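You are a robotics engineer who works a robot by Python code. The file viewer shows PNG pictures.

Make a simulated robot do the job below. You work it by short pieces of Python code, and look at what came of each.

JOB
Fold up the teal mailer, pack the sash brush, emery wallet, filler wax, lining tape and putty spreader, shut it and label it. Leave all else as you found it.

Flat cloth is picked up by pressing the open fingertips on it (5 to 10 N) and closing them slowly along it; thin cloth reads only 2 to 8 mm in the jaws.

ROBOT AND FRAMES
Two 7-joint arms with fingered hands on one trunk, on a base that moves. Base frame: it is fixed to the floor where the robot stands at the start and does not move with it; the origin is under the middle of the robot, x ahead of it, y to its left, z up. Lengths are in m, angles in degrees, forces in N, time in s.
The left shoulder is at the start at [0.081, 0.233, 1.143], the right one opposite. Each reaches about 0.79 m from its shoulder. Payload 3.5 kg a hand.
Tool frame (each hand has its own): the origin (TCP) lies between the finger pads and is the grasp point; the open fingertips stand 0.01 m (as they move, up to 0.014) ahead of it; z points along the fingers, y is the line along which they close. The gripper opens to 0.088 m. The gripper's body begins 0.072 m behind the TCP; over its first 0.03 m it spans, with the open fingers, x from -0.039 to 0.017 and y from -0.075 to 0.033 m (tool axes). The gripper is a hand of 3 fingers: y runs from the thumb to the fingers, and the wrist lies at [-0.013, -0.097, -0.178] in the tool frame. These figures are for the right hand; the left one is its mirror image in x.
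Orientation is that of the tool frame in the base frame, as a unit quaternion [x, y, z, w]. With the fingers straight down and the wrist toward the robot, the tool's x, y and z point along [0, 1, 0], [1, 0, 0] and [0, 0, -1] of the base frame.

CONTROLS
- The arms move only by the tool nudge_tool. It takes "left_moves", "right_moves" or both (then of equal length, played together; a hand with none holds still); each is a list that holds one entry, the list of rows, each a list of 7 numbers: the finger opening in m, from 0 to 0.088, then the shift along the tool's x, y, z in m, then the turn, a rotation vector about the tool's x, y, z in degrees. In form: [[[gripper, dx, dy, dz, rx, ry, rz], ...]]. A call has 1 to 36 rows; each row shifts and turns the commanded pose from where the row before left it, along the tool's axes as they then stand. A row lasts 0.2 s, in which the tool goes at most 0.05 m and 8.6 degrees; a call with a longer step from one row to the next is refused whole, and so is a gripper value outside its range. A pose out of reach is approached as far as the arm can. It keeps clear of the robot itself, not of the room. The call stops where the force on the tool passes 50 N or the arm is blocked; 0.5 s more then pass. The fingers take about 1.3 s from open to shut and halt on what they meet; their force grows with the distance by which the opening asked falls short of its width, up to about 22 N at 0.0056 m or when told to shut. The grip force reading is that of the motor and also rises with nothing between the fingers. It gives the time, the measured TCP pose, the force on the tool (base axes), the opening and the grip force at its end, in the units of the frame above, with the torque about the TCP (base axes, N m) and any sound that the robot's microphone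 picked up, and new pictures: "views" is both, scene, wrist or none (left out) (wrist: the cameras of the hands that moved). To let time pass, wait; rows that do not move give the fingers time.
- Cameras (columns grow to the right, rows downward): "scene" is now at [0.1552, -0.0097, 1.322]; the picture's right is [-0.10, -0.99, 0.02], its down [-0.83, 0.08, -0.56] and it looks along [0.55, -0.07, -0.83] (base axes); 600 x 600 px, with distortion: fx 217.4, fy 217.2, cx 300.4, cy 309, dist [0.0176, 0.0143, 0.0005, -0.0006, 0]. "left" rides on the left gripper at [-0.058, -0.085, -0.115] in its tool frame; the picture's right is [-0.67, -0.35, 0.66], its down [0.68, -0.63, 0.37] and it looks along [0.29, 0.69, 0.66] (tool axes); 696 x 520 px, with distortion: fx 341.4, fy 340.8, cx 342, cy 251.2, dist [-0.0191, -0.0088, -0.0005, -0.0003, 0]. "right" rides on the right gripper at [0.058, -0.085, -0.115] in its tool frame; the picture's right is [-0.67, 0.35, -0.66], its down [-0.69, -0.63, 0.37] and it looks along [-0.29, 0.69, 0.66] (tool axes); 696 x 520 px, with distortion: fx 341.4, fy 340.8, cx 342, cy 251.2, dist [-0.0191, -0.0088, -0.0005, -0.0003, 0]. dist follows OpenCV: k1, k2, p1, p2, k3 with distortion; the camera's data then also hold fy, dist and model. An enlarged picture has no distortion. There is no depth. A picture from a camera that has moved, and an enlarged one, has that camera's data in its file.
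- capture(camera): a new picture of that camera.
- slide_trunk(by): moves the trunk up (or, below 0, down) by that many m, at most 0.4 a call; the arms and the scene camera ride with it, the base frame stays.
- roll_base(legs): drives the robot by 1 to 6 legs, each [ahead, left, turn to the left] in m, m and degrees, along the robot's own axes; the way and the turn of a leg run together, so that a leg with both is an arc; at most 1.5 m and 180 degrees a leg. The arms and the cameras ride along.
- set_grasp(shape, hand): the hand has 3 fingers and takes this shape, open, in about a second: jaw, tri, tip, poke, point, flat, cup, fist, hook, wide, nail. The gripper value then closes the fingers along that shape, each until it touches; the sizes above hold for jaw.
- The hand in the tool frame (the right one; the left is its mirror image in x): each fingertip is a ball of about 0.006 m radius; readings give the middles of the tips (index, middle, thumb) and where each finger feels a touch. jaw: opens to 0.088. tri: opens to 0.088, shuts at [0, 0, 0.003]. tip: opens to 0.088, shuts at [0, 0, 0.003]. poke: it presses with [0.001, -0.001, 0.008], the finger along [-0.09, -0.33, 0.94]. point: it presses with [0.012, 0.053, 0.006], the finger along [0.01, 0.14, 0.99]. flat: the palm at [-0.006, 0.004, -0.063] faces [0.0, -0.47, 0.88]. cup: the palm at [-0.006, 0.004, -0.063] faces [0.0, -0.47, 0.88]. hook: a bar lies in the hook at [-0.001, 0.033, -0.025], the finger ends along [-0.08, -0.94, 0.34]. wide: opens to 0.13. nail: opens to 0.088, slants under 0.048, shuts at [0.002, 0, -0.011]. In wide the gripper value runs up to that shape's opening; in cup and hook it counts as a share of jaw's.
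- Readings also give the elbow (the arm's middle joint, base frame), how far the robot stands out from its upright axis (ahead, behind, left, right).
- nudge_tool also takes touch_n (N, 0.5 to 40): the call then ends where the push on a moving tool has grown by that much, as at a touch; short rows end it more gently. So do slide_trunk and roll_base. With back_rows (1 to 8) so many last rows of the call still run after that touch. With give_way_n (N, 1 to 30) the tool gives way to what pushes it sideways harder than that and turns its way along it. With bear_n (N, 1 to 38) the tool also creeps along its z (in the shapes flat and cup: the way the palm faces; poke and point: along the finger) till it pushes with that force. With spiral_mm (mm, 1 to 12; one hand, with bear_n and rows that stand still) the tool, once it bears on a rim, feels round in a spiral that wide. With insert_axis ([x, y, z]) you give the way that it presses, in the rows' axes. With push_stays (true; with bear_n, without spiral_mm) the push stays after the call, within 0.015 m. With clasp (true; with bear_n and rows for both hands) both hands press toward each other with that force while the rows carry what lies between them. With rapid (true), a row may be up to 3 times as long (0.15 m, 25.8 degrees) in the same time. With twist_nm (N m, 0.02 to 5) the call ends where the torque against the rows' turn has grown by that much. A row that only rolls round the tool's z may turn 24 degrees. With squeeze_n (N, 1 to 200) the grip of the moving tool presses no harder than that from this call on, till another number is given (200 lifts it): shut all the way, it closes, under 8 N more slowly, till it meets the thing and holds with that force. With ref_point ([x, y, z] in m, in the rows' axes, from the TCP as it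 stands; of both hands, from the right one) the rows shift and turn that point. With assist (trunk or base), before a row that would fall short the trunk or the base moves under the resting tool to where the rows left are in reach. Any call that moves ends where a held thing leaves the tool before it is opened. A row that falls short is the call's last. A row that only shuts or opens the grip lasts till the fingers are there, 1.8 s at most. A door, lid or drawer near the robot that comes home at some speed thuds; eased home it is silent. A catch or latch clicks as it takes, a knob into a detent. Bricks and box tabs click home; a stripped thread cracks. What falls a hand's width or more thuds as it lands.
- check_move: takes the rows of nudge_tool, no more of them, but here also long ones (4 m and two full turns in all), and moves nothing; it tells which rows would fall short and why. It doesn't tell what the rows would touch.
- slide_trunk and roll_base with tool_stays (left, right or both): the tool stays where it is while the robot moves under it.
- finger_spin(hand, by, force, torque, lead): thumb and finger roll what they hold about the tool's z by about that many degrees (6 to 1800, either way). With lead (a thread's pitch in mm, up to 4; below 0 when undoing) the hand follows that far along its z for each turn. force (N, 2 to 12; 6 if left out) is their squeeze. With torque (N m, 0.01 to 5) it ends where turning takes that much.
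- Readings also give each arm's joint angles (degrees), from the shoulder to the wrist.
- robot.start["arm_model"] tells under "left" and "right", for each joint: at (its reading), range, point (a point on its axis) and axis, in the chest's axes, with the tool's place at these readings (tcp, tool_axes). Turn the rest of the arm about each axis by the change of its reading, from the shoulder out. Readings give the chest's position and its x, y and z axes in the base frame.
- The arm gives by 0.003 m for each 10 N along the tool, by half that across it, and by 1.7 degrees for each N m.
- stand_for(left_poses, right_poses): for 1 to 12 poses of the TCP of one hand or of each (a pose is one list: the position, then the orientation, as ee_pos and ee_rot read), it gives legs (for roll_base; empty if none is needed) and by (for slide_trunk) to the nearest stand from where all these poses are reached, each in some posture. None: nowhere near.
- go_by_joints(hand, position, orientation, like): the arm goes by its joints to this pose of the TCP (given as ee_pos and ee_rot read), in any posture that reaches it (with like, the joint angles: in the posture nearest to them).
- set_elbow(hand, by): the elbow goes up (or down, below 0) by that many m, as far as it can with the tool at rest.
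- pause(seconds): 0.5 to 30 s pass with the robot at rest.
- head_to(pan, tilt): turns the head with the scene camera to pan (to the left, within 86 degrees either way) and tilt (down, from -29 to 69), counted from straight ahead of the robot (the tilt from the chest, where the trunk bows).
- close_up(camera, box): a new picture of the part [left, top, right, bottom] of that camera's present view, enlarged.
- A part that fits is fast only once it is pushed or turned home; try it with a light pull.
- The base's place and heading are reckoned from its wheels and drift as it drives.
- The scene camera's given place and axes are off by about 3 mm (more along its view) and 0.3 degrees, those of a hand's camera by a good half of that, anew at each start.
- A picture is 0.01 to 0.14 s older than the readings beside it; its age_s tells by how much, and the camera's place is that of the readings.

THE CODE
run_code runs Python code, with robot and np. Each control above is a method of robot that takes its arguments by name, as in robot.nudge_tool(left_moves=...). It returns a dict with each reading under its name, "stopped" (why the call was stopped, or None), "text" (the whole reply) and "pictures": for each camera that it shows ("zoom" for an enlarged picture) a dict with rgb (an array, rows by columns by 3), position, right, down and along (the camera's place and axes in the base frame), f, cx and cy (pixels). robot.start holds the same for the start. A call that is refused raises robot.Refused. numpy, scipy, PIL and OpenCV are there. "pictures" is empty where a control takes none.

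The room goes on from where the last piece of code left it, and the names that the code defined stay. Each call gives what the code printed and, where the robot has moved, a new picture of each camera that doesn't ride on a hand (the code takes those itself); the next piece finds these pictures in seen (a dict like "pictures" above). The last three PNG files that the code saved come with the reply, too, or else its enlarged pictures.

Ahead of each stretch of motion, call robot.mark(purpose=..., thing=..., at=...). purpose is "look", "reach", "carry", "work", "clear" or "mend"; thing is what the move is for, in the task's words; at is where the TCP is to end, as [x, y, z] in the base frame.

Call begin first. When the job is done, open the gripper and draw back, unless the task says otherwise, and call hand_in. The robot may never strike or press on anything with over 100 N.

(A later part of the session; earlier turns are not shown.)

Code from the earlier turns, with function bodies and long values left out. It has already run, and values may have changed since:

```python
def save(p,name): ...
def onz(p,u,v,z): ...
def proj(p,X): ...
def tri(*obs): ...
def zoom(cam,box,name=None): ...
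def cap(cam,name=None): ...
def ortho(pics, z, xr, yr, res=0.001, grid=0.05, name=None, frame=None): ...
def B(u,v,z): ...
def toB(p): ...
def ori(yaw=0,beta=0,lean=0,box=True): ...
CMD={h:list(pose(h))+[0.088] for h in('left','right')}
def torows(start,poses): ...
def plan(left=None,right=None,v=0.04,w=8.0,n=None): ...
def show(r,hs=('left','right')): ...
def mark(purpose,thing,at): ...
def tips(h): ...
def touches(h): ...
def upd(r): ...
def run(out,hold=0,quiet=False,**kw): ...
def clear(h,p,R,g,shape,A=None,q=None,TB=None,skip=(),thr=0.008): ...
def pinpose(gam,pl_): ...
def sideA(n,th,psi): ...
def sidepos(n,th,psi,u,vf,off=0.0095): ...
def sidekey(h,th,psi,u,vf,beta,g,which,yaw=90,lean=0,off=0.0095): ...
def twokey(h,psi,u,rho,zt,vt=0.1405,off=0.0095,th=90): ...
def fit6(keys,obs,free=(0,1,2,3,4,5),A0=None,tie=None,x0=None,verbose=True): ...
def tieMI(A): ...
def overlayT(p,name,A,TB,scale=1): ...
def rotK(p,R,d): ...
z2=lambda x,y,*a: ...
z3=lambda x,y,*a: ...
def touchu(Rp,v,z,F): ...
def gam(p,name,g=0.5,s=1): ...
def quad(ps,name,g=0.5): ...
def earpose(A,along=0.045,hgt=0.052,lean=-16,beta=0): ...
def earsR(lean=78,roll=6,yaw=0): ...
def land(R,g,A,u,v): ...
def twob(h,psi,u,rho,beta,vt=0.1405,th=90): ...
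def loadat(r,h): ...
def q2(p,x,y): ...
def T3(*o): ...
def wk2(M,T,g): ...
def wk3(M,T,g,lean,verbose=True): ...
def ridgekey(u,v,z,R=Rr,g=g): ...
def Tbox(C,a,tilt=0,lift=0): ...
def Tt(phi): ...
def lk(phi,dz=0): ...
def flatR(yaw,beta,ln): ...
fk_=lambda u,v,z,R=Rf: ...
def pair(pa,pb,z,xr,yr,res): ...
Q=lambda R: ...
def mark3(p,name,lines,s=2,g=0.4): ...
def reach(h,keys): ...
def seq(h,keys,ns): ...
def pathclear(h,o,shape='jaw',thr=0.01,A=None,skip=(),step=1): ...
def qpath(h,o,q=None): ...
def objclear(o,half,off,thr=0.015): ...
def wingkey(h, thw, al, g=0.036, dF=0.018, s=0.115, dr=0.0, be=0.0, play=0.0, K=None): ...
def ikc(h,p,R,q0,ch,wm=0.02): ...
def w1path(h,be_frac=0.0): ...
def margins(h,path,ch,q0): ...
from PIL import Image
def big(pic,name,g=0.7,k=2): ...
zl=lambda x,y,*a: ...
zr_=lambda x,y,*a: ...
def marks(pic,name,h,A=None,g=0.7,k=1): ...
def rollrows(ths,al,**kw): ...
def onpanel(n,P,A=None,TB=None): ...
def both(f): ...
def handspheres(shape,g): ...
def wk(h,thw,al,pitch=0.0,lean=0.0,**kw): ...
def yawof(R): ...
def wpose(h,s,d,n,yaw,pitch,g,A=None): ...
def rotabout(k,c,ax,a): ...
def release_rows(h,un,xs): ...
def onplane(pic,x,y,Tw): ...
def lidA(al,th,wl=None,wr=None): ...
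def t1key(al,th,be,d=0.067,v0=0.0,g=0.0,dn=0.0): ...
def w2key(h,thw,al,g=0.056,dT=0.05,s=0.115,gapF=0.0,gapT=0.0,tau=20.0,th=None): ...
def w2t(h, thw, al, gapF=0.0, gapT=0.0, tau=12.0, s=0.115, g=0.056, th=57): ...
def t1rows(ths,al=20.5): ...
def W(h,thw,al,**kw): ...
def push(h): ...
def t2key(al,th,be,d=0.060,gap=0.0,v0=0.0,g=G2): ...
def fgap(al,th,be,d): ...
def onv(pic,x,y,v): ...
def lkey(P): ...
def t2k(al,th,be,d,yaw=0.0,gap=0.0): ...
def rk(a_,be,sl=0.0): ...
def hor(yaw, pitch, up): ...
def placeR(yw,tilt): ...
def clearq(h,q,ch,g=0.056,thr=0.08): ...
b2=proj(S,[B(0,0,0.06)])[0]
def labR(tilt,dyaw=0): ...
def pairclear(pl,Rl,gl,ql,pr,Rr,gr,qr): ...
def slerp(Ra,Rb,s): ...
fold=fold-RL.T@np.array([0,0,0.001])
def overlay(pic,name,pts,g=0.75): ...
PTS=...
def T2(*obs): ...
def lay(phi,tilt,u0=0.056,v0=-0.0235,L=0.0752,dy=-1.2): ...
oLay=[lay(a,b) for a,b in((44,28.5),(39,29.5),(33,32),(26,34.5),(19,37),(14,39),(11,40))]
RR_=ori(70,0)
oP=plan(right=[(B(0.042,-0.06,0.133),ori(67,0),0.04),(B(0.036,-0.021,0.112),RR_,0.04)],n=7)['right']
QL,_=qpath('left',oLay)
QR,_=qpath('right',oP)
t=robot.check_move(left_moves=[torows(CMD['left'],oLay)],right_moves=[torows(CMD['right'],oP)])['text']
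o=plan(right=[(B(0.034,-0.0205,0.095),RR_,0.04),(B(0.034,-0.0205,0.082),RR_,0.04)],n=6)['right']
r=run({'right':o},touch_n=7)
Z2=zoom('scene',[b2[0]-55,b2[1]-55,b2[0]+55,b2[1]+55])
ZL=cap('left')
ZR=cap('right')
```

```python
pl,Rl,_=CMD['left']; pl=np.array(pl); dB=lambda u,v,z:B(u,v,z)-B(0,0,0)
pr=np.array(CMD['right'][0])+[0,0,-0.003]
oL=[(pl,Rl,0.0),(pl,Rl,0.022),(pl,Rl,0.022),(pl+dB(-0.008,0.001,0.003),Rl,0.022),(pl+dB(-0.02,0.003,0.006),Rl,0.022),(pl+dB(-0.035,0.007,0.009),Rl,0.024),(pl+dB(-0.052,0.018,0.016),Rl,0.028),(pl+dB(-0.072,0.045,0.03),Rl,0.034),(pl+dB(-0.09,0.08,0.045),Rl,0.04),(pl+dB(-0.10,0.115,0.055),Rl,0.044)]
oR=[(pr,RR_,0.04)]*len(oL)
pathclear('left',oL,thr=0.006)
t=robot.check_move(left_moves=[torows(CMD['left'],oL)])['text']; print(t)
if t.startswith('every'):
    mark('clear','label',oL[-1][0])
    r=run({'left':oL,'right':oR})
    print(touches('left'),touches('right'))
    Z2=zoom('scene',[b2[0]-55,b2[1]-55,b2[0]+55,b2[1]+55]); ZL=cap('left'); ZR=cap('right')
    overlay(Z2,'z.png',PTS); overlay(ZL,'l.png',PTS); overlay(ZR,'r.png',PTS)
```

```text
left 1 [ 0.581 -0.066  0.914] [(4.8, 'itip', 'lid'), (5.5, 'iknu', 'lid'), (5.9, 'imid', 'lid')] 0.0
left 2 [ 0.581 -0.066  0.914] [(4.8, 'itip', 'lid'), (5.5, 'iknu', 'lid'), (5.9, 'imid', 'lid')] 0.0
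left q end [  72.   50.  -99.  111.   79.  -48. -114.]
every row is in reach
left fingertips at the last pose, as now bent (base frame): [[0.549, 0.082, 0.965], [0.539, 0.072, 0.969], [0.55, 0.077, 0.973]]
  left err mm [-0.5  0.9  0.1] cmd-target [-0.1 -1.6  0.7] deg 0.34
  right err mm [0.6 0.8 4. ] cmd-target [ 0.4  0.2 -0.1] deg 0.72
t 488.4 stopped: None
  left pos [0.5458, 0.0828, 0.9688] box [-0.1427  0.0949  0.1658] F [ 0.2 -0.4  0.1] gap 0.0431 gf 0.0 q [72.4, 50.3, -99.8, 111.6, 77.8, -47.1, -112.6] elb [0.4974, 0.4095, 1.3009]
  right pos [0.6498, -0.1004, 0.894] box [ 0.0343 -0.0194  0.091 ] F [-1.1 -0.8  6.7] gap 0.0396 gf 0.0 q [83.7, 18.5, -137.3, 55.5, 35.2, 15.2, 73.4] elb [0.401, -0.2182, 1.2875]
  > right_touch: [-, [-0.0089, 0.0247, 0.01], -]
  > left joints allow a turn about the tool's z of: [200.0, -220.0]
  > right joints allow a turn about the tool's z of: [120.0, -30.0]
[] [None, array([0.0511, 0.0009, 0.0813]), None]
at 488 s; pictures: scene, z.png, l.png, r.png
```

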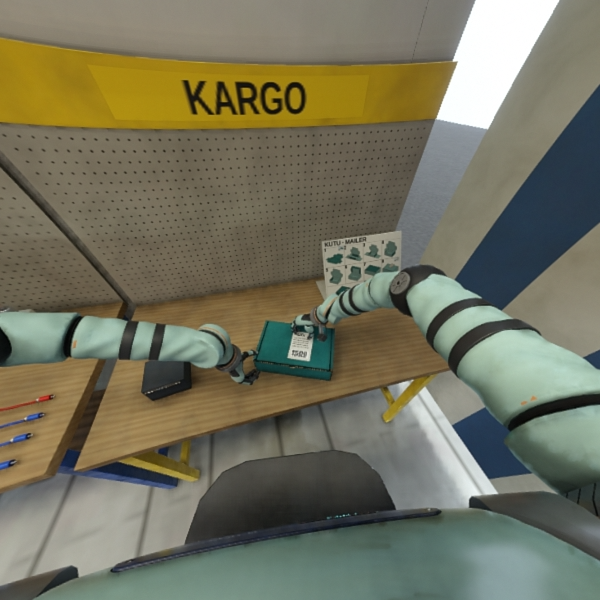

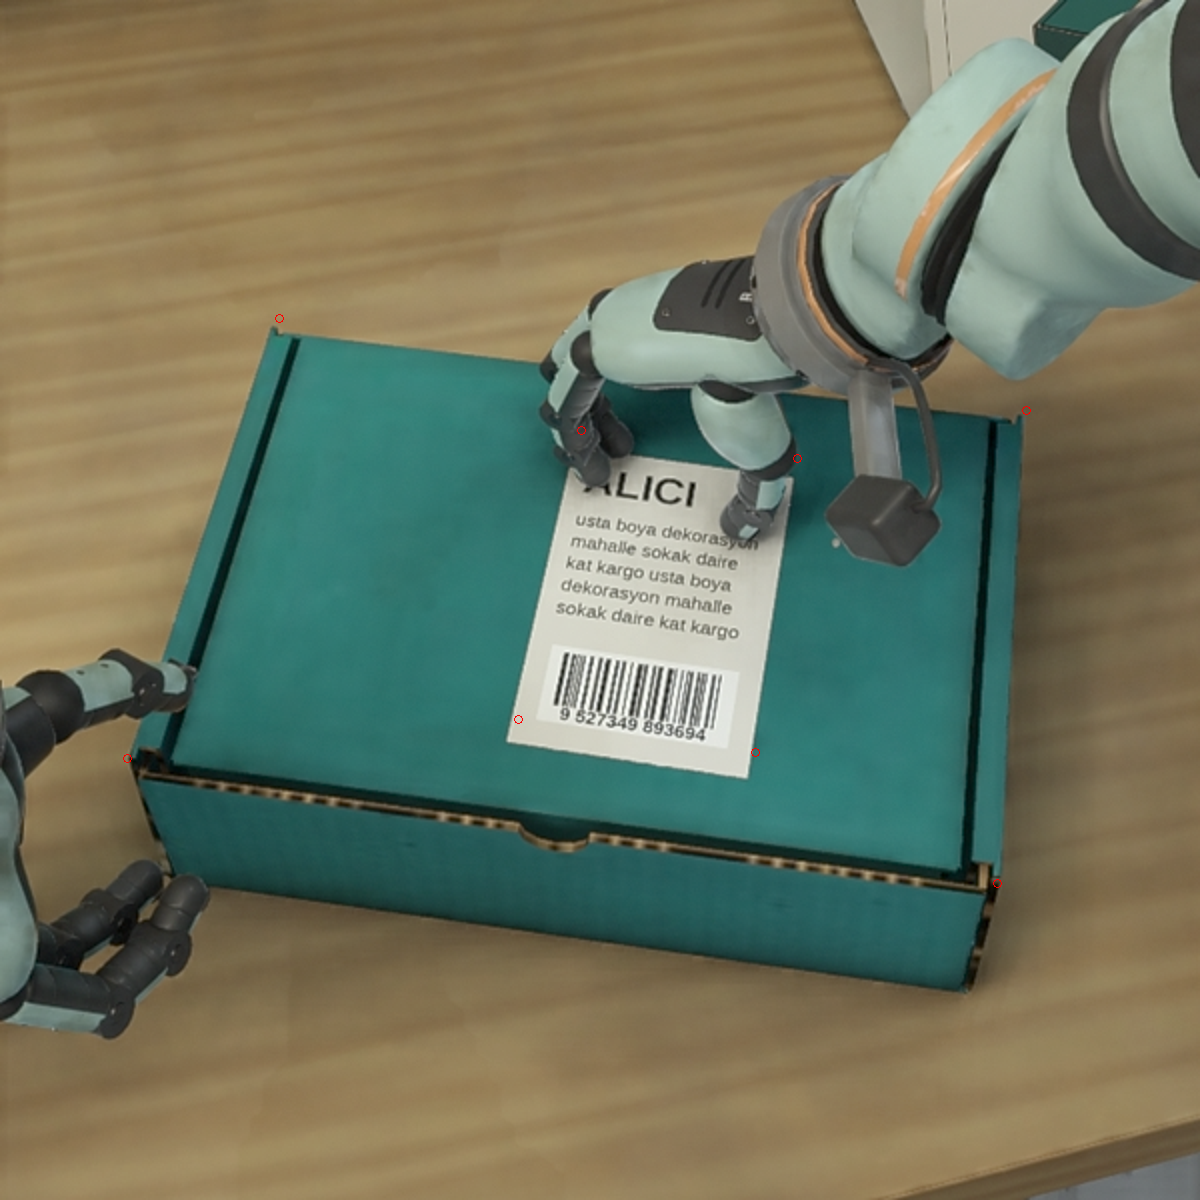

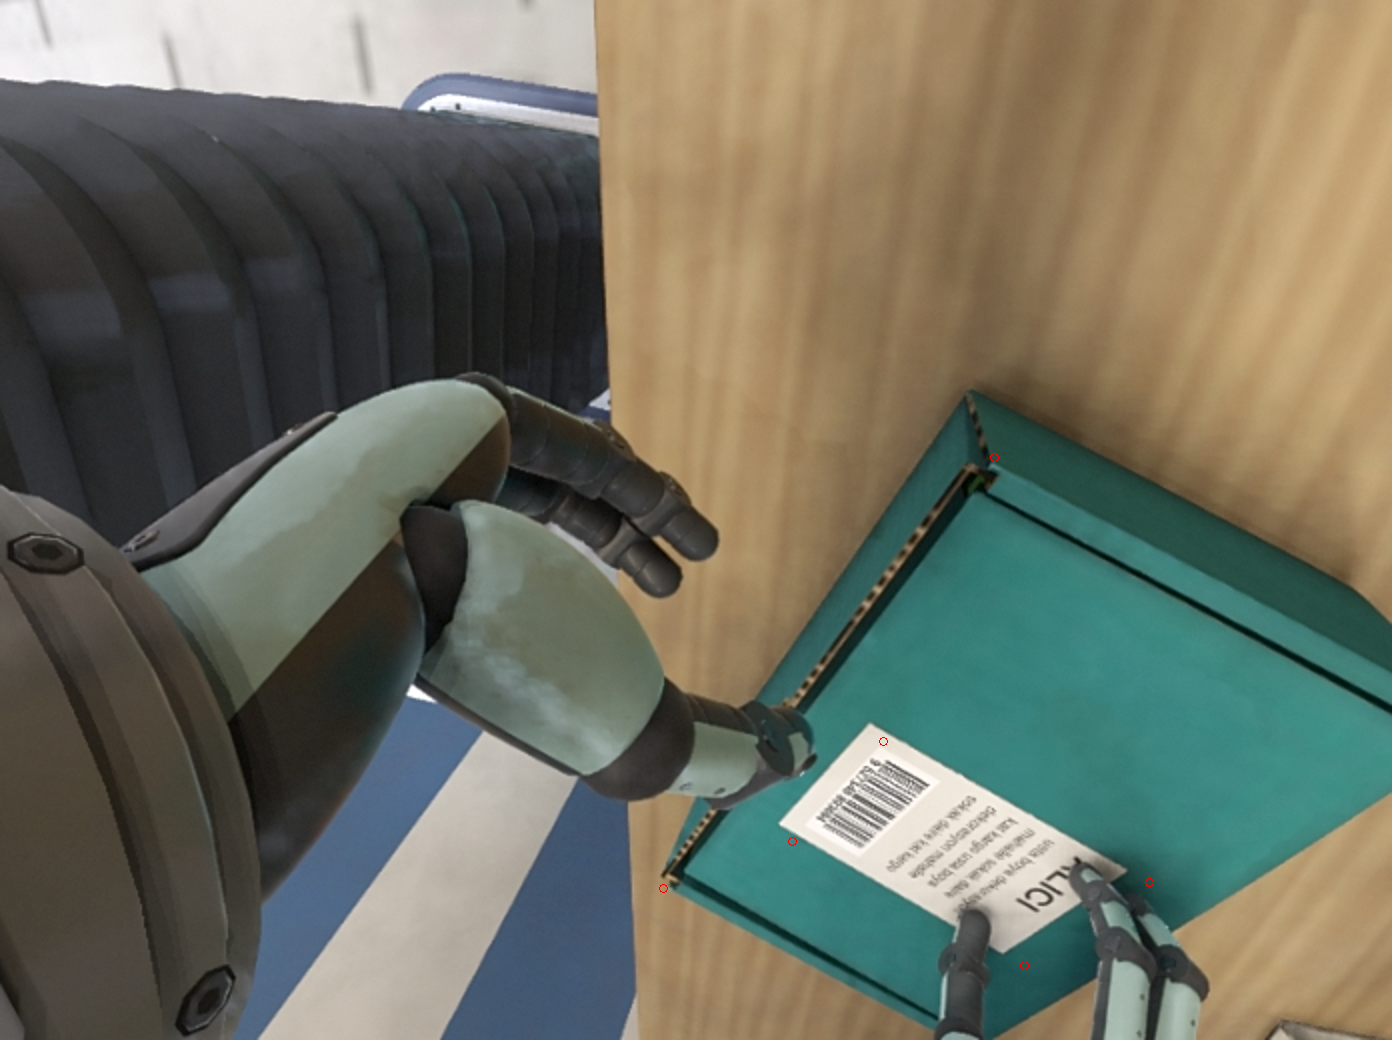

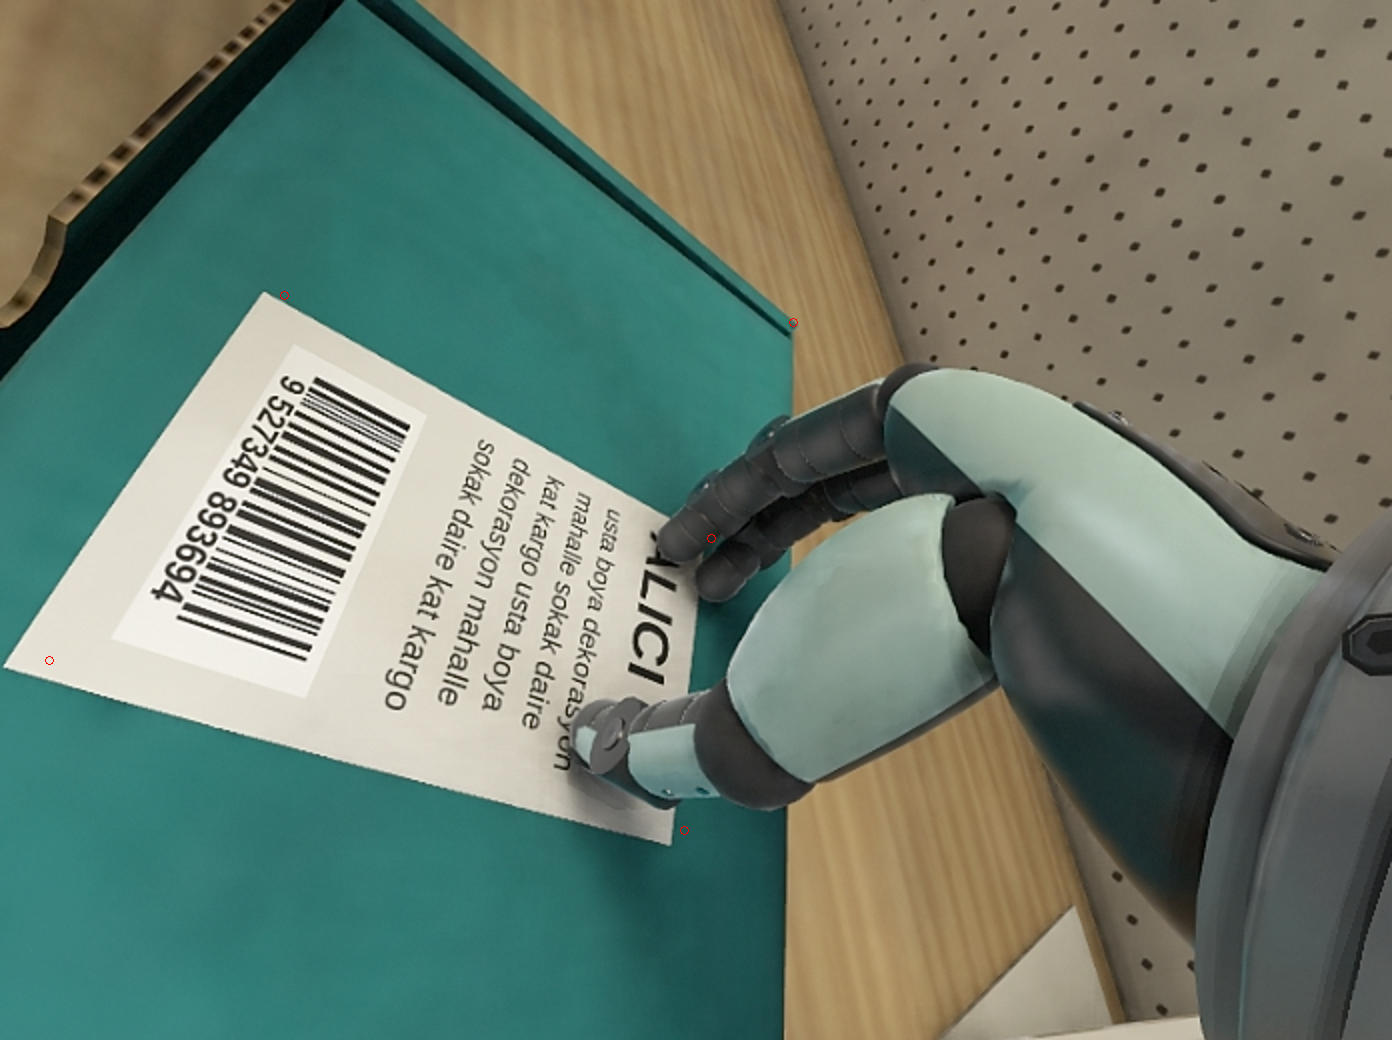

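```python
for nm,x,y in (('BL',507,742),('BR',748,778),('TR',793,478)): print(nm,toB(onz(Z2,x/2-.25,y/2-.25,0.803+0.082)).round(4))
RD=ori(78,2.3)
def dab(u,z,v=-0.0185):
    c=toB(CMD['right'][0]); R0=CMD['right'][1]
    return [(B(c[0],c[1],0.095),R0,0.04),(B(c[0]+(u-c[0])*0.3,v,0.101),slerp(R0,RD,0.4),0.04),(B(c[0]+(u-c[0])*0.85,v,0.101),slerp(R0,RD,0.9),0.04),(B(u,v,0.095),RD,0.04),(B(u,v,0.090),RD,0.04),(B(u,v,z),RD,0.04)]
o=dab(0.028,0.085)
t=robot.check_move(right_moves=[torows(CMD['right'],o)])['text']; print(t)
if t.startswith('every'):
    mark('work','label',o[-1][0])
    r=run({'right':o},hold=2); print(touches('right'))
```

```text
BL [-0.0658  0.0194  0.082 ]
BR [-0.0665 -0.0563  0.082 ]
TR [ 0.0489 -0.0569  0.082 ]
every row is in reach
right fingertips at the last pose, as now bent (base frame): [[0.657, -0.074, 0.886], [0.668, -0.082, 0.886], [0.628, -0.117, 0.885]]
  right err mm [0.6 1.4 4.6] cmd-target [ 0.3  0.  -0.1] deg 0.34
t 490.3 stopped: None
  right pos [0.6458, -0.0957, 0.8926] box [ 0.0286 -0.0171  0.0896] F [-0.3  0.1 11.9] gap 0.0406 gf 0.0 q [81.7, 19.1, -135.1, 52.5, 26.3, 22.8, 70.4] elb [0.3958, -0.2248, 1.2818]
  > left_mean force: [0.39, -0.01, 0.09]
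  > right_mean force: [-0.3, -0.42, 10.46]
  > right_touch: [-, -, [0.0022, -0.0295, 0.0102]]
  > right joints allow a turn about the tool's z of: [130.0, -20.0]
[None, None, array([ 0.0203, -0.0451,  0.0784])]
at 490 s; pictures: scene
```

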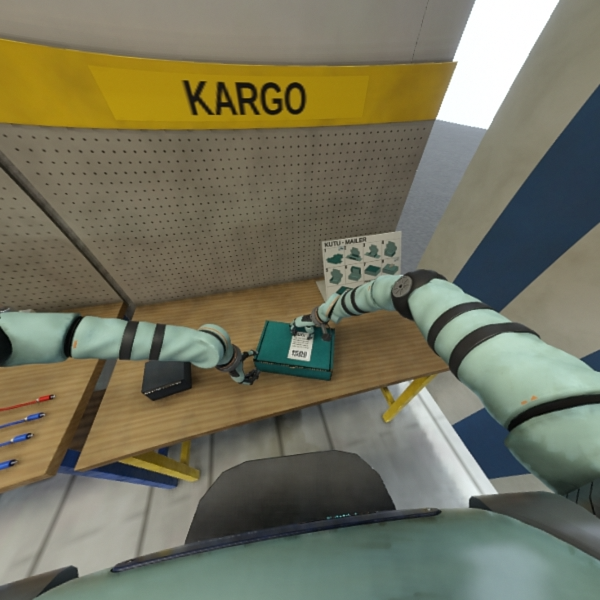

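```python
RD=ori(78,1.0)
o=dab(-0.011,0.0845)
mark('work','label',o[-1][0])
r=run({'right':o},hold=2); print(touches('right'))
if not r['stopped'] and abs(r['right_wrist_force'][2])<20:
    o=dab(-0.049,0.0835)
    mark('work','label',o[-1][0])
    r=run({'right':o},hold=2); print(touches('right'))
Z2=zoom('scene',[b2[0]-55,b2[1]-55,b2[0]+55,b2[1]+55]); ZL=cap('left'); ZR=cap('right')
overlay(Z2,'z.png',PTS); overlay(ZL,'l.png',PTS); overlay(ZR,'r.png',PTS)
```

```text
right err mm [0.5 1.5 4.3] cmd-target [ 0.4 -0.5  0. ] deg 0.16
t 492.1 stopped: None
  right pos [0.6112, -0.0775, 0.8918] box [-0.0105 -0.017   0.0888] F [ 0.1  0.6 11.3] gap 0.0404 gf 0.1 q [82.7, 23.5, -129.8, 66.2, 29.0, 10.7, 68.7] elb [0.3951, -0.2461, 1.2948]
  > left_mean force: [0.18, 0.18, 0.12]
  > right_mean force: [0.62, -0.18, 10.3]
  > right_touch: [-, [-0.0131, 0.0244, 0.0099], [0.0035, -0.0291, 0.0099]]
  > right joints allow a turn about the tool's z of: [140.0, -40.0]
[None, array([0.0074, 0.0043, 0.0793]), array([-0.02  , -0.0445,  0.0785])]
  right err mm [-1.5 -0.   3.4] cmd-target [ 0.3 -0.3 -0.6] deg 0.28
t 494.1 stopped: None
  right pos [0.5751, -0.0604, 0.8899] box [-0.0505 -0.0185  0.0869] F [-0.2 -0.5 14.1] gap 0.0408 gf 0.0 q [80.7, 27.9, -123.5, 77.1, 30.0, -0.4, 67.4] elb [0.3903, -0.2633, 1.2927]
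  > left_mean force: [-0.12, 0.08, -0.15]
  > right_mean force: [0.18, -0.37, 13.61]
  > right_touch: [-, [-0.0122, 0.0242, 0.009], [0.0028, -0.0301, 0.0103]]
  > right joints allow a turn about the tool's z of: [150.0, -60.0]
[None, array([-0.0335,  0.0027,  0.0782]), array([-0.0594, -0.0472,  0.0762])]
at 494 s; pictures: scene, z.png, l.png, r.png
```

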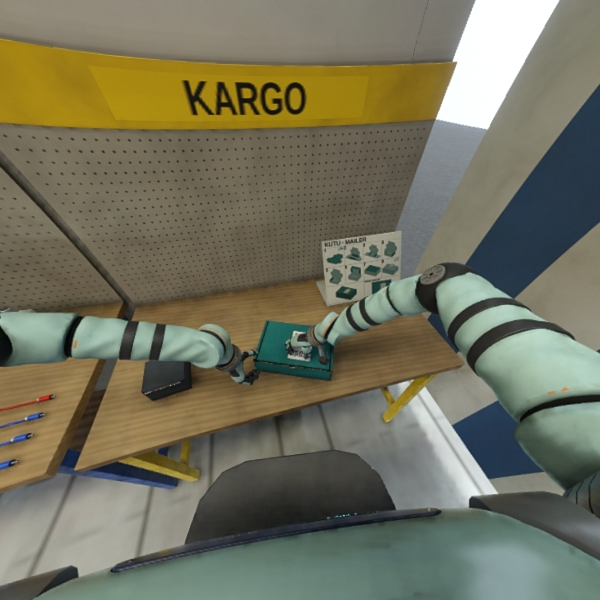

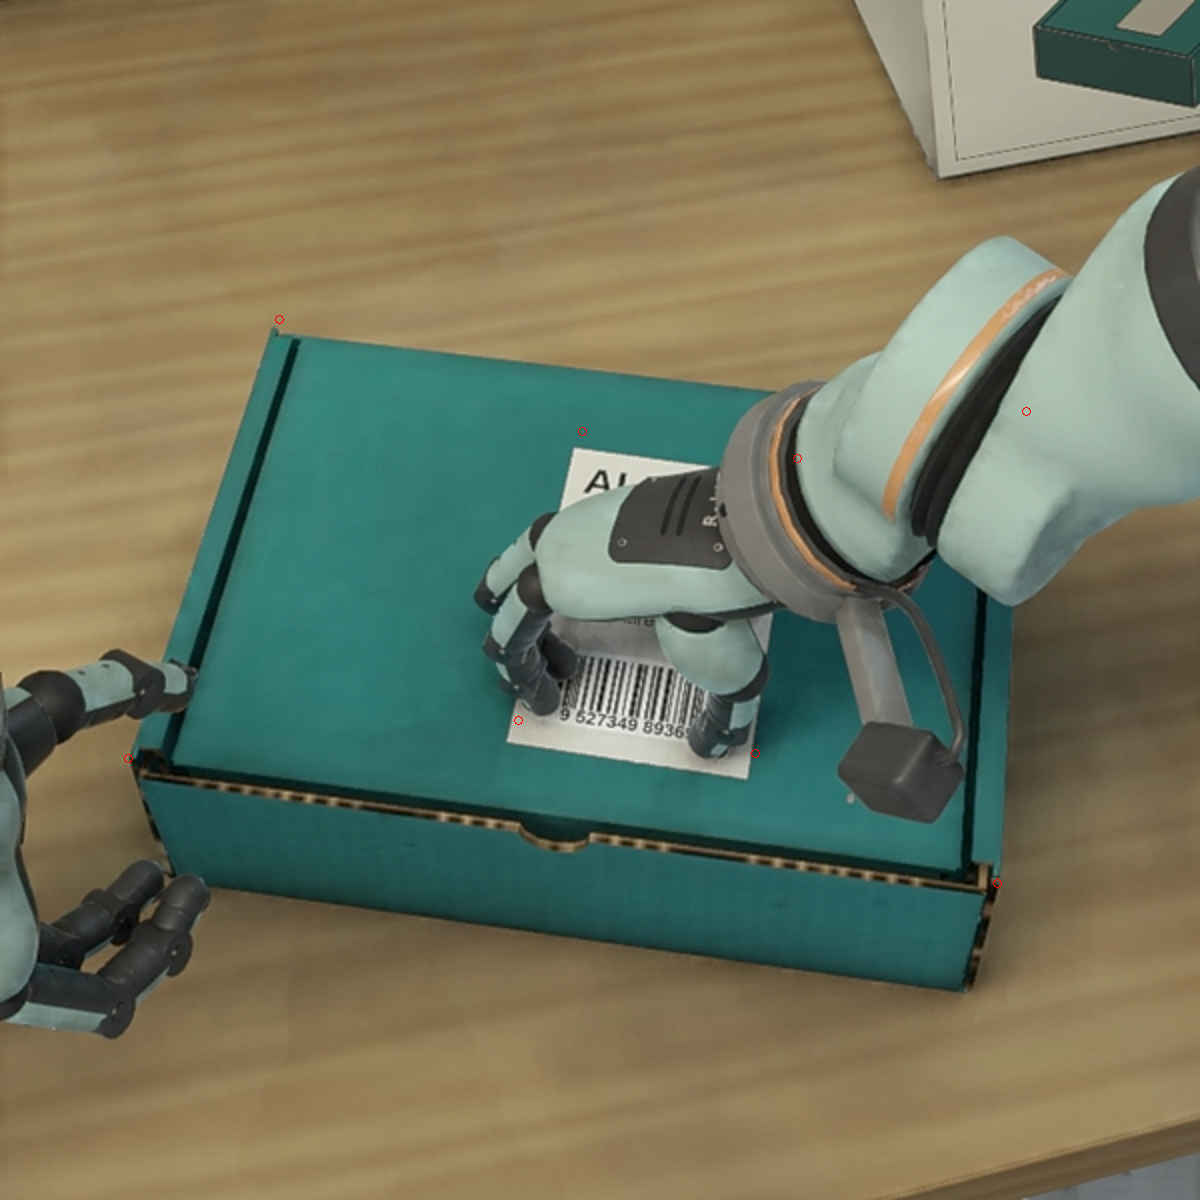

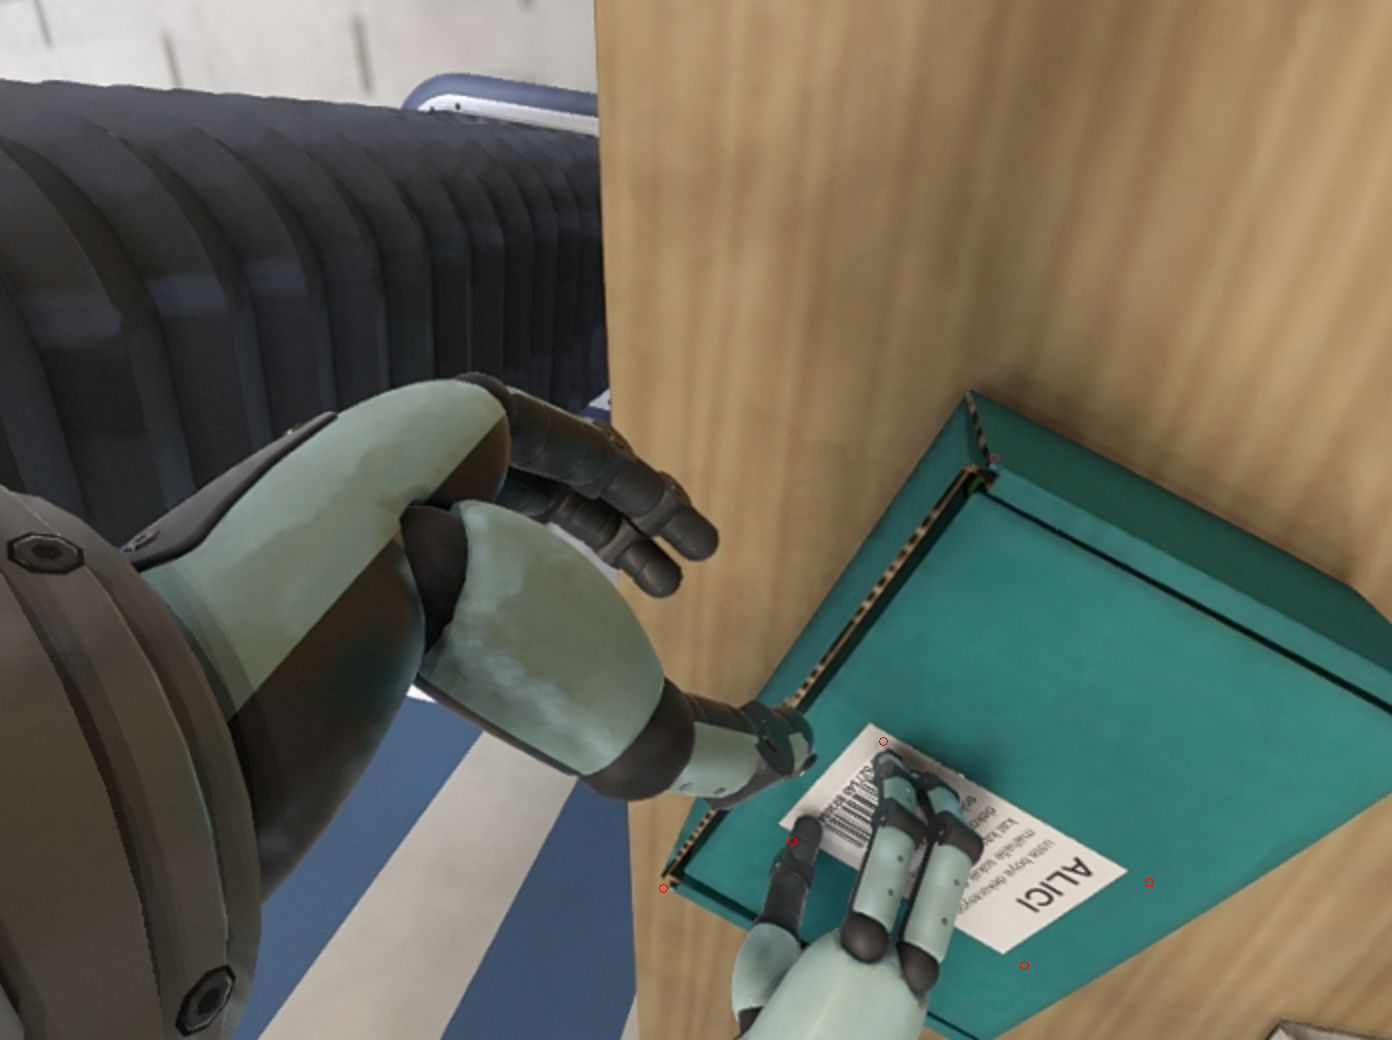

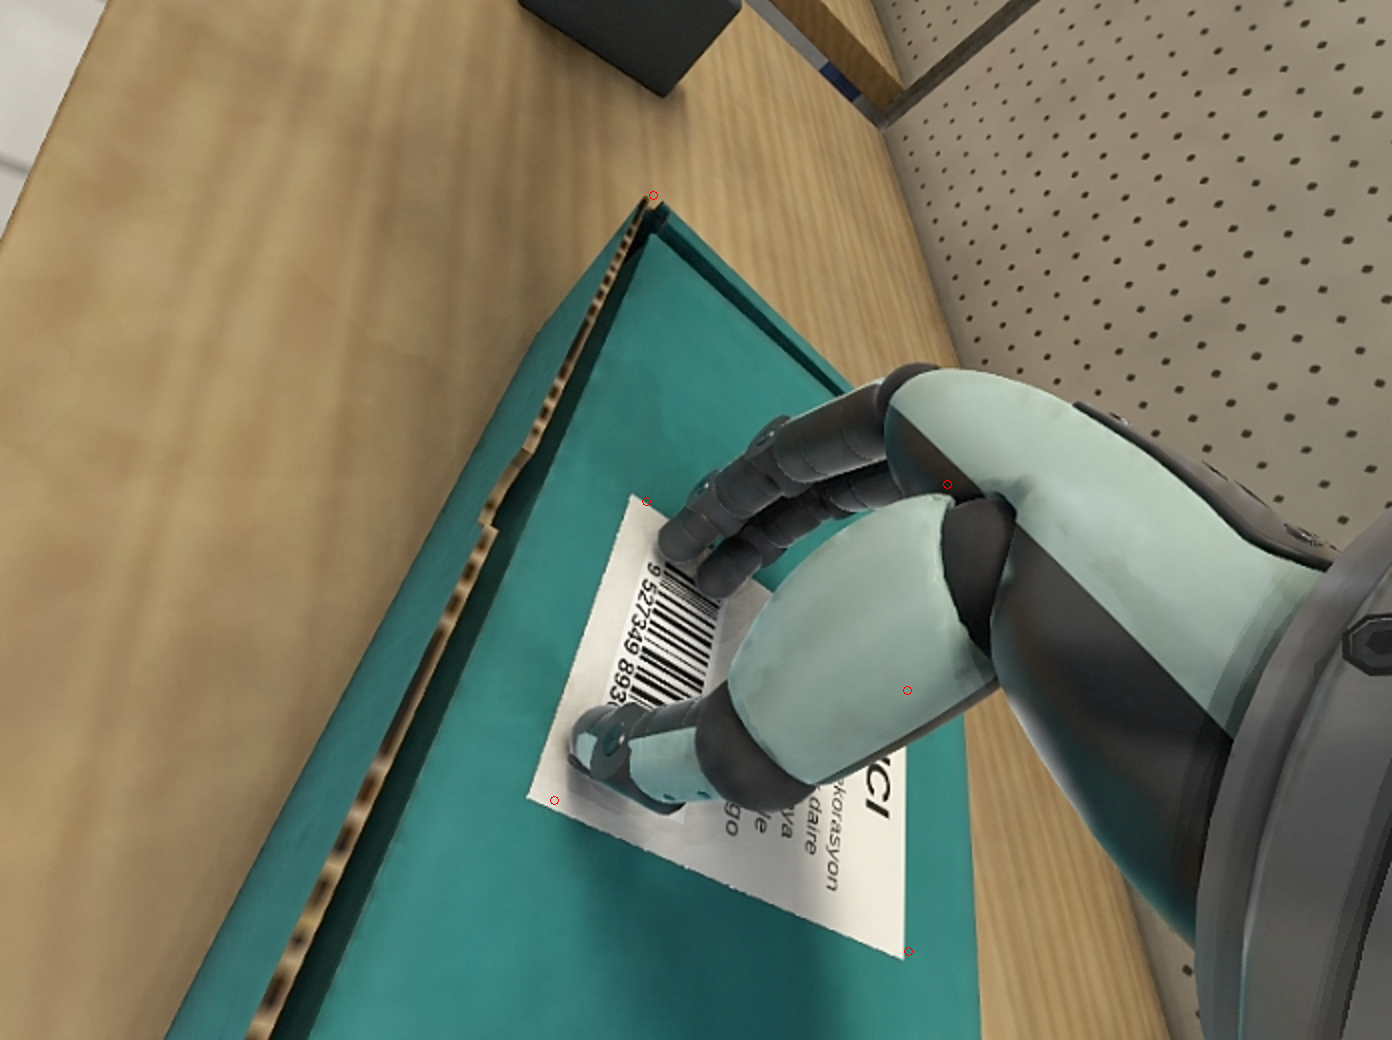

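```python
c=toB(CMD['right'][0])
oR=plan(right=[(B(c[0],c[1],0.105),RD,0.04),(B(-0.07,-0.06,0.15),ori(72,6),0.06),(B(-0.11,-0.19,0.19),ori(66,12),0.088)],n=7)['right']
pl,Rl,_=CMD['left']
oL=plan(left=[(np.array(pl)+dB(-0.03,0.07,0.02),Rl,0.088)],n=len(oR))['left']
pathclear('left',oL,thr=0.02); pathclear('right',oR[1:],thr=0.01)
t=robot.check_move(left_moves=[torows(CMD['left'],oL)],right_moves=[torows(CMD['right'],oR)])['text']; print(t)
if t.startswith('every'):
    mark('clear','teal mailer',oR[-1][0])
    r=run({'left':oL,'right':oR},squeeze_n=200)
    Z2=zoom('scene',[b2[0]-55,b2[1]-55,b2[0]+55,b2[1]+55]); ZL=cap('left'); ZR=cap('right')
    big(Z2,'z.png',0.75); big(ZL,'l.png',0.75); big(ZR,'r.png',0.75)
```

```text
left q end [  73.   64. -102.  117.   84.  -43. -126.]
right q end [ 58.  78. -97. 122.   9. -14.  71.]
every row is in reach
left fingertips at the last pose, as now bent (base frame): [[0.54, 0.166, 0.965], [0.529, 0.156, 0.968], [0.568, 0.146, 1.01]]
right fingertips at the last pose, as now bent (base frame): [[0.46, -0.165, 0.995], [0.469, -0.176, 0.995], [0.423, -0.202, 0.985]]
  left err mm [-1.4  0.1 -0.2] cmd-target [-1.   0.5  0. ] deg 0.46
  right err mm [-2.2 -2.5 -0.1] cmd-target [ 0.5 -0.1 -0.7] deg 0.66
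t 496.6 stopped: None
  left pos [0.5495, 0.157, 0.9892] box [-0.1737  0.1624  0.1862] F [ 0.6  0.6 -0.3] gap 0.0824 gf 0.1 q [72.4, 64.9, -101.8, 118.6, 81.5, -43.3, -124.1] elb [0.4704, 0.474, 1.3316]
  right pos [0.4399, -0.1861, 0.9929] box [-0.1122 -0.1925  0.1899] F [ 0.1 -0.5  0.2] gap 0.0817 gf 0.2 q [57.1, 78.5, -95.4, 123.9, 11.4, -15.5, 68.1] elb [0.1878, -0.4446, 1.322]
  > left joints allow a turn about the tool's z of: [200.0, -260.0]
  > right joints allow a turn about the tool's z of: [130.0, -260.0]
at 497 s; pictures: scene, z.png, l.png, r.png
```

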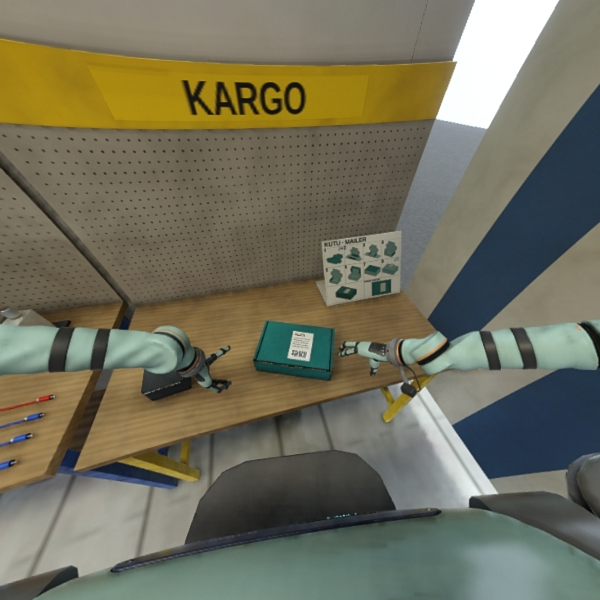

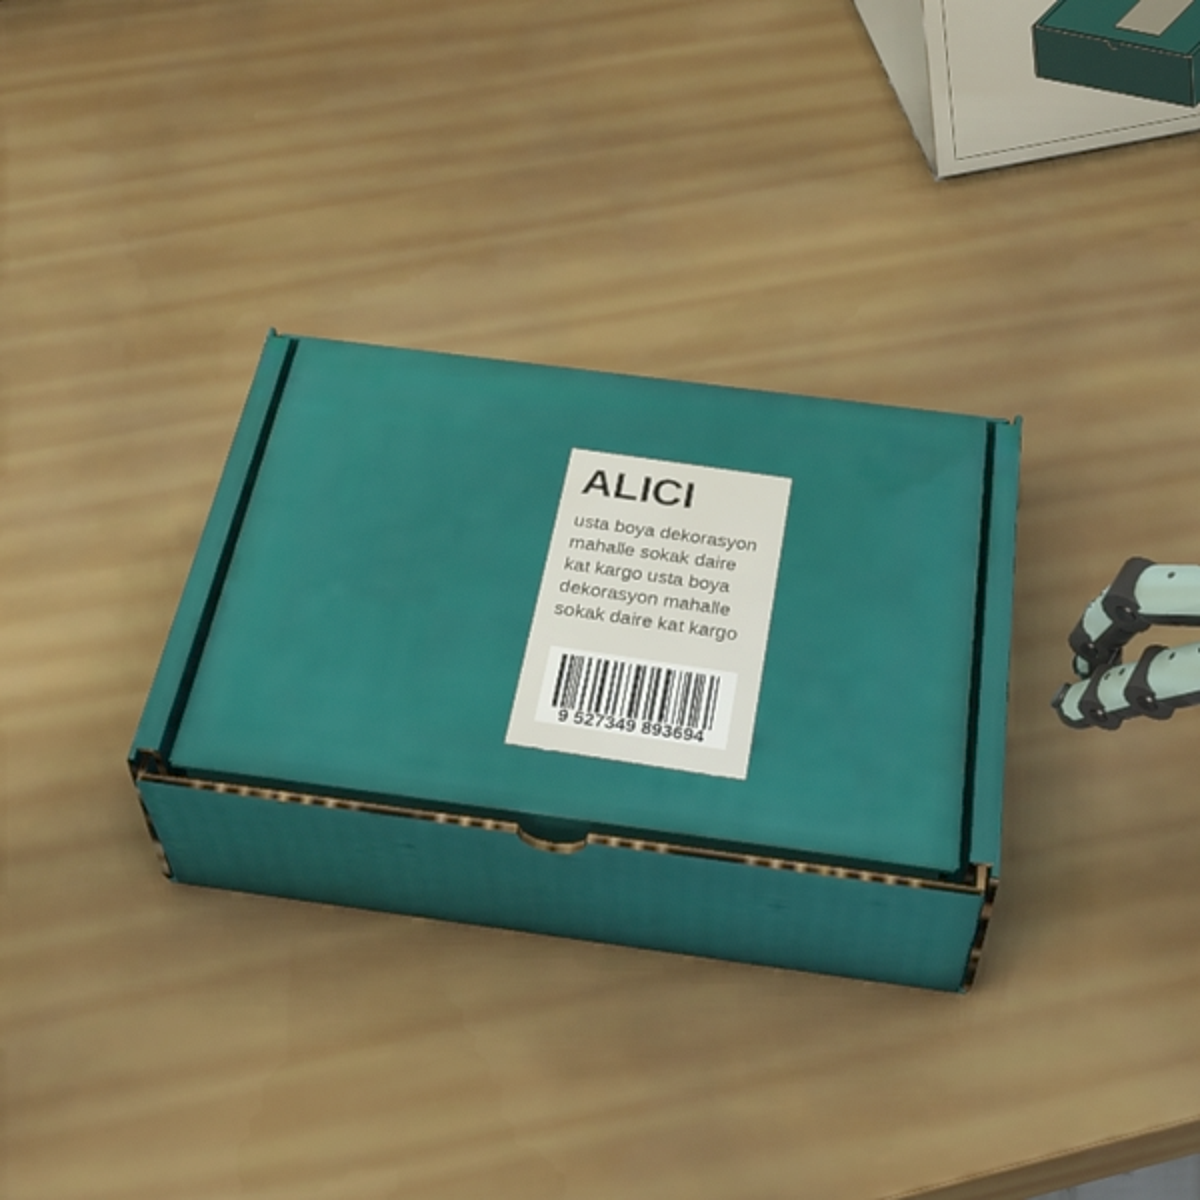

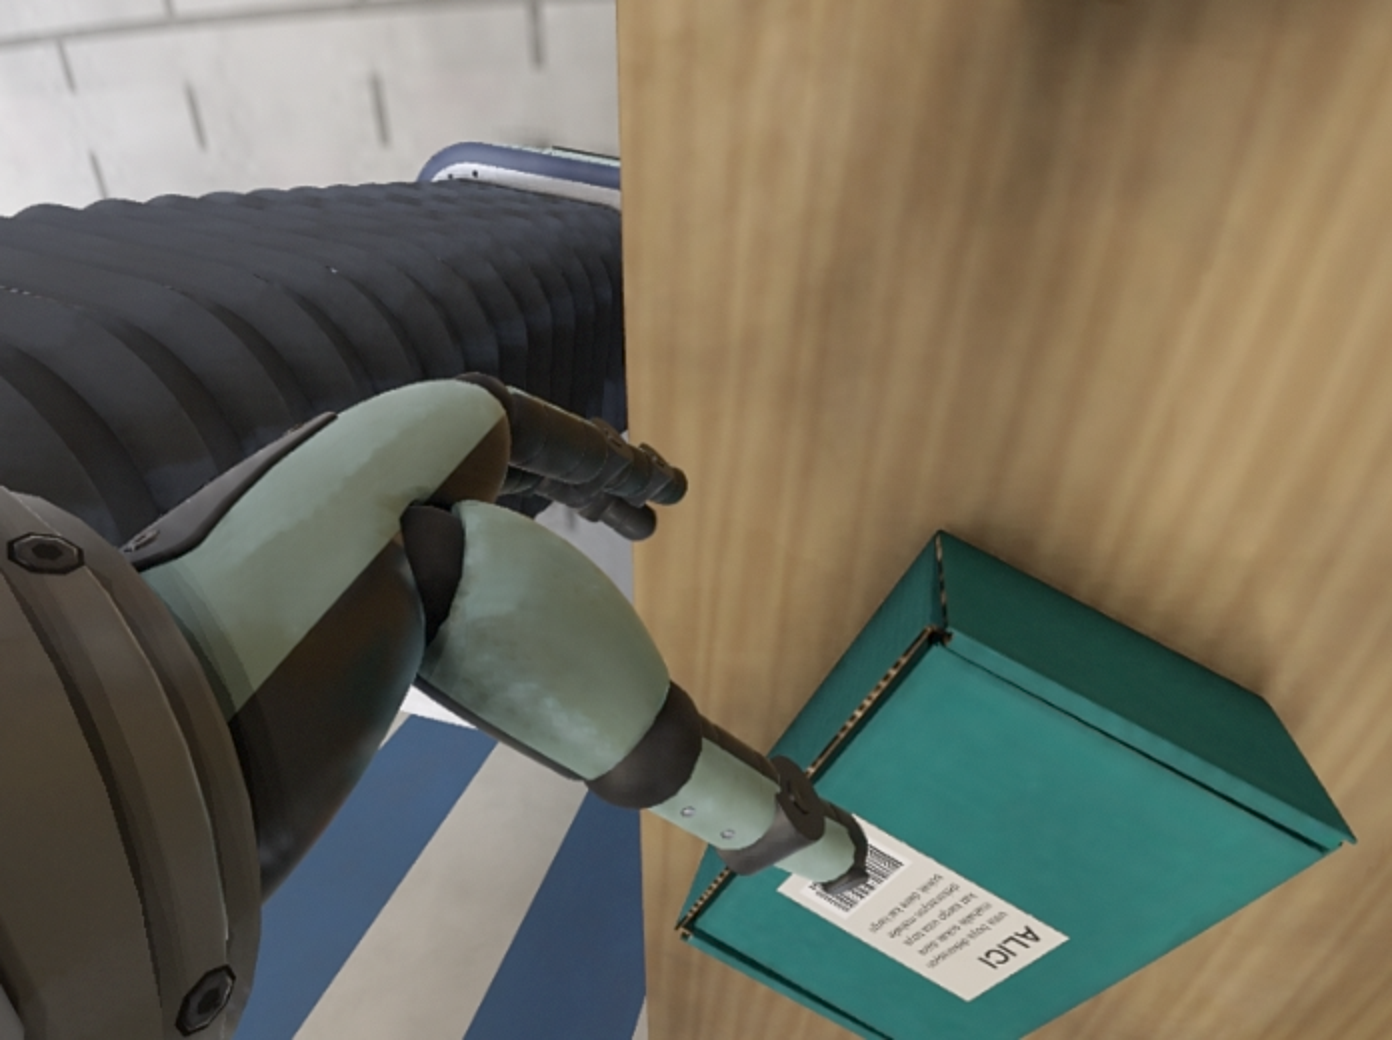

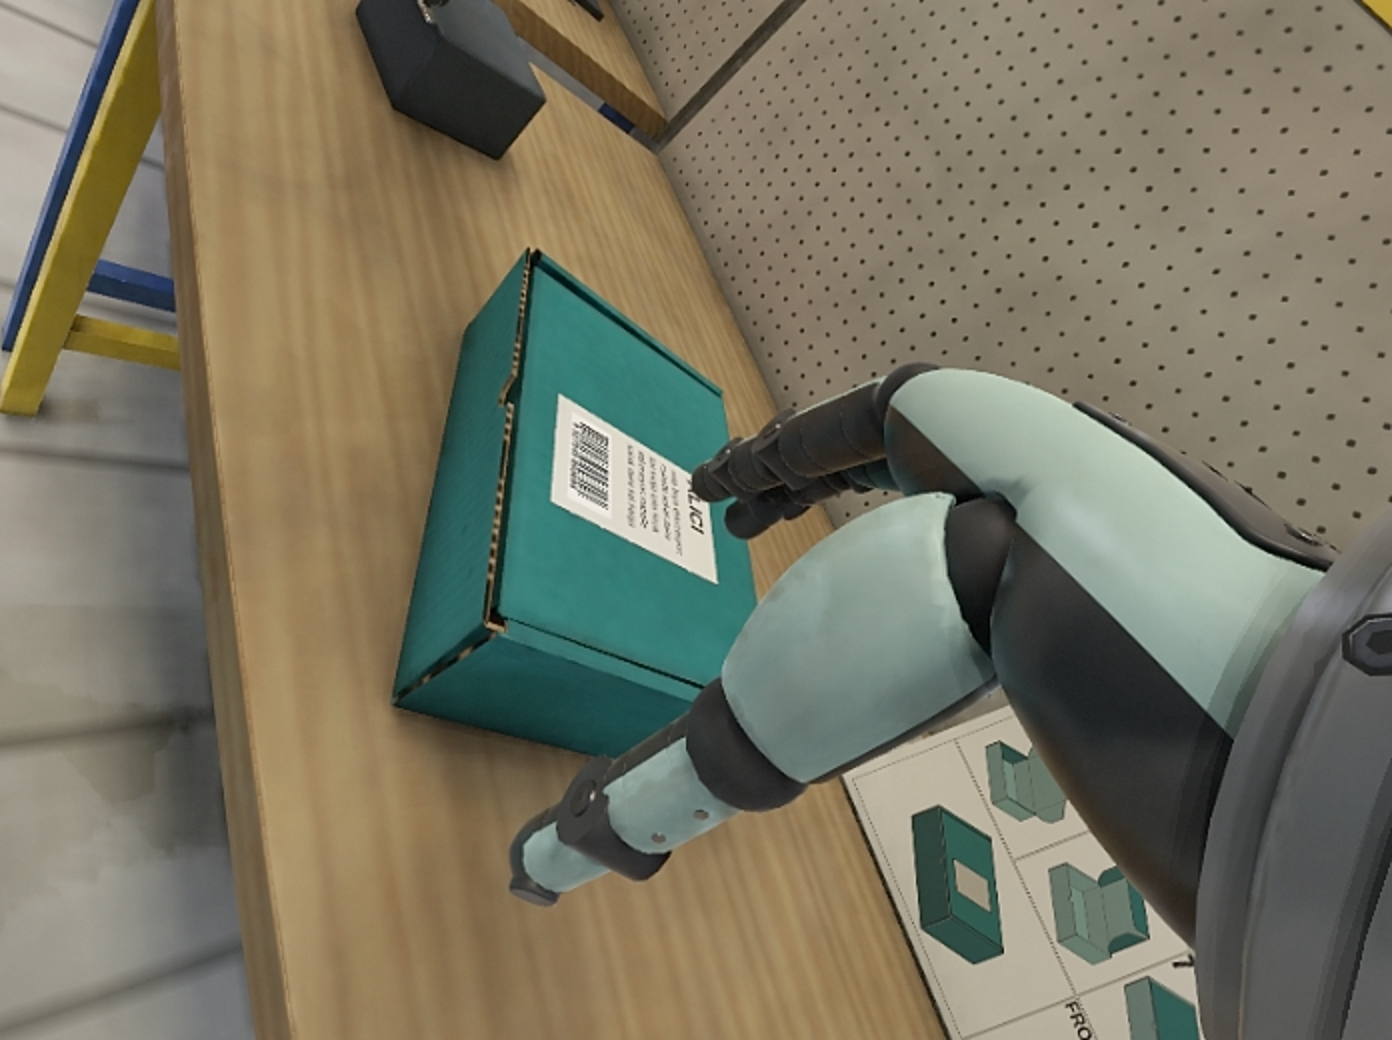

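```python
r=upd(robot.pause(seconds=2)); show(r)
Z3=zoom('scene',[b2[0]-55,b2[1]-55,b2[0]+55,b2[1]+55])
for nm,x,y in (('TL',573,448),('TR',792,478),('BR',746,779),('BL',505,743),('lidFL',169,764),('lidFR',957,870),('lidBL',296,339),('lidBR',986,421)): print(nm,toB(onz(Z2,x/2-.25,y/2-.25,0.803+0.081)).round(4))
import cv2
g=lambda p:cv2.cvtColor(p['rgb'],cv2.COLOR_RGB2GRAY).astype(np.float32)
print('shift px',cv2.phaseCorrelate(g(Z2)[150:500,50:520],g(Z3)[150:500,50:520]))
S0=robot.start['pictures']['scene']; S=cap('scene')
A=ortho if False else None
def top(pic,z=0.8):
    xs=np.linspace(1.1,0.4,490); ys=np.linspace(0.7,-0.7,980); X,Y=np.meshgrid(xs,ys,indexing='ij')
    uv=proj(pic,np.stack([X.ravel(),Y.ravel(),np.full(X.size,z)],1)).reshape(490,980,2).astype(np.float32)
    return cv2.remap(pic['rgb'],uv[...,0],uv[...,1],cv2.INTER_CUBIC)
Image.fromarray(np.vstack([top(S0),top(S)])).save('cmp.png')
save(Z3,'z.png')
```

```text
t 501.3 stopped: None
  left pos [0.55, 0.157, 0.989] box [-0.1733  0.1626  0.186 ] F [-0.8  0.6 -1. ] gap 0.0824 gf 0.0 q [72.4, 64.8, -101.8, 118.6, 81.5, -43.3, -124.1] elb [0.4704, 0.474, 1.3316]
  right pos [0.4415, -0.1857, 0.9934] box [-0.111  -0.1914  0.1904] F [ 0.2 -0.4 -0.5] gap 0.0817 gf 0.0 q [57.1, 78.5, -95.5, 123.9, 11.4, -15.5, 68.1] elb [0.1878, -0.4446, 1.322]
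  > left_mean force: [0.08, 0.1, 0.1]
  > right_mean force: [0.03, -0.13, 0.31]
TL [0.0509 0.019  0.081 ]
TR [ 0.05  -0.057  0.081]
BR [-0.066  -0.0561  0.081 ]
BL [-0.0652  0.0197  0.081 ]
lidFL [-0.0886  0.121   0.081 ]
lidFR [-0.0863 -0.1224  0.081 ]
lidBL [0.0834 0.1256 0.081 ]
lidBR [ 0.0848 -0.1209  0.081 ]
shift px ((-0.016844874155992784, -0.06016956510615046), 0.985738032636819)
at 502 s; pictures: scene, cmp.png, z.png
```

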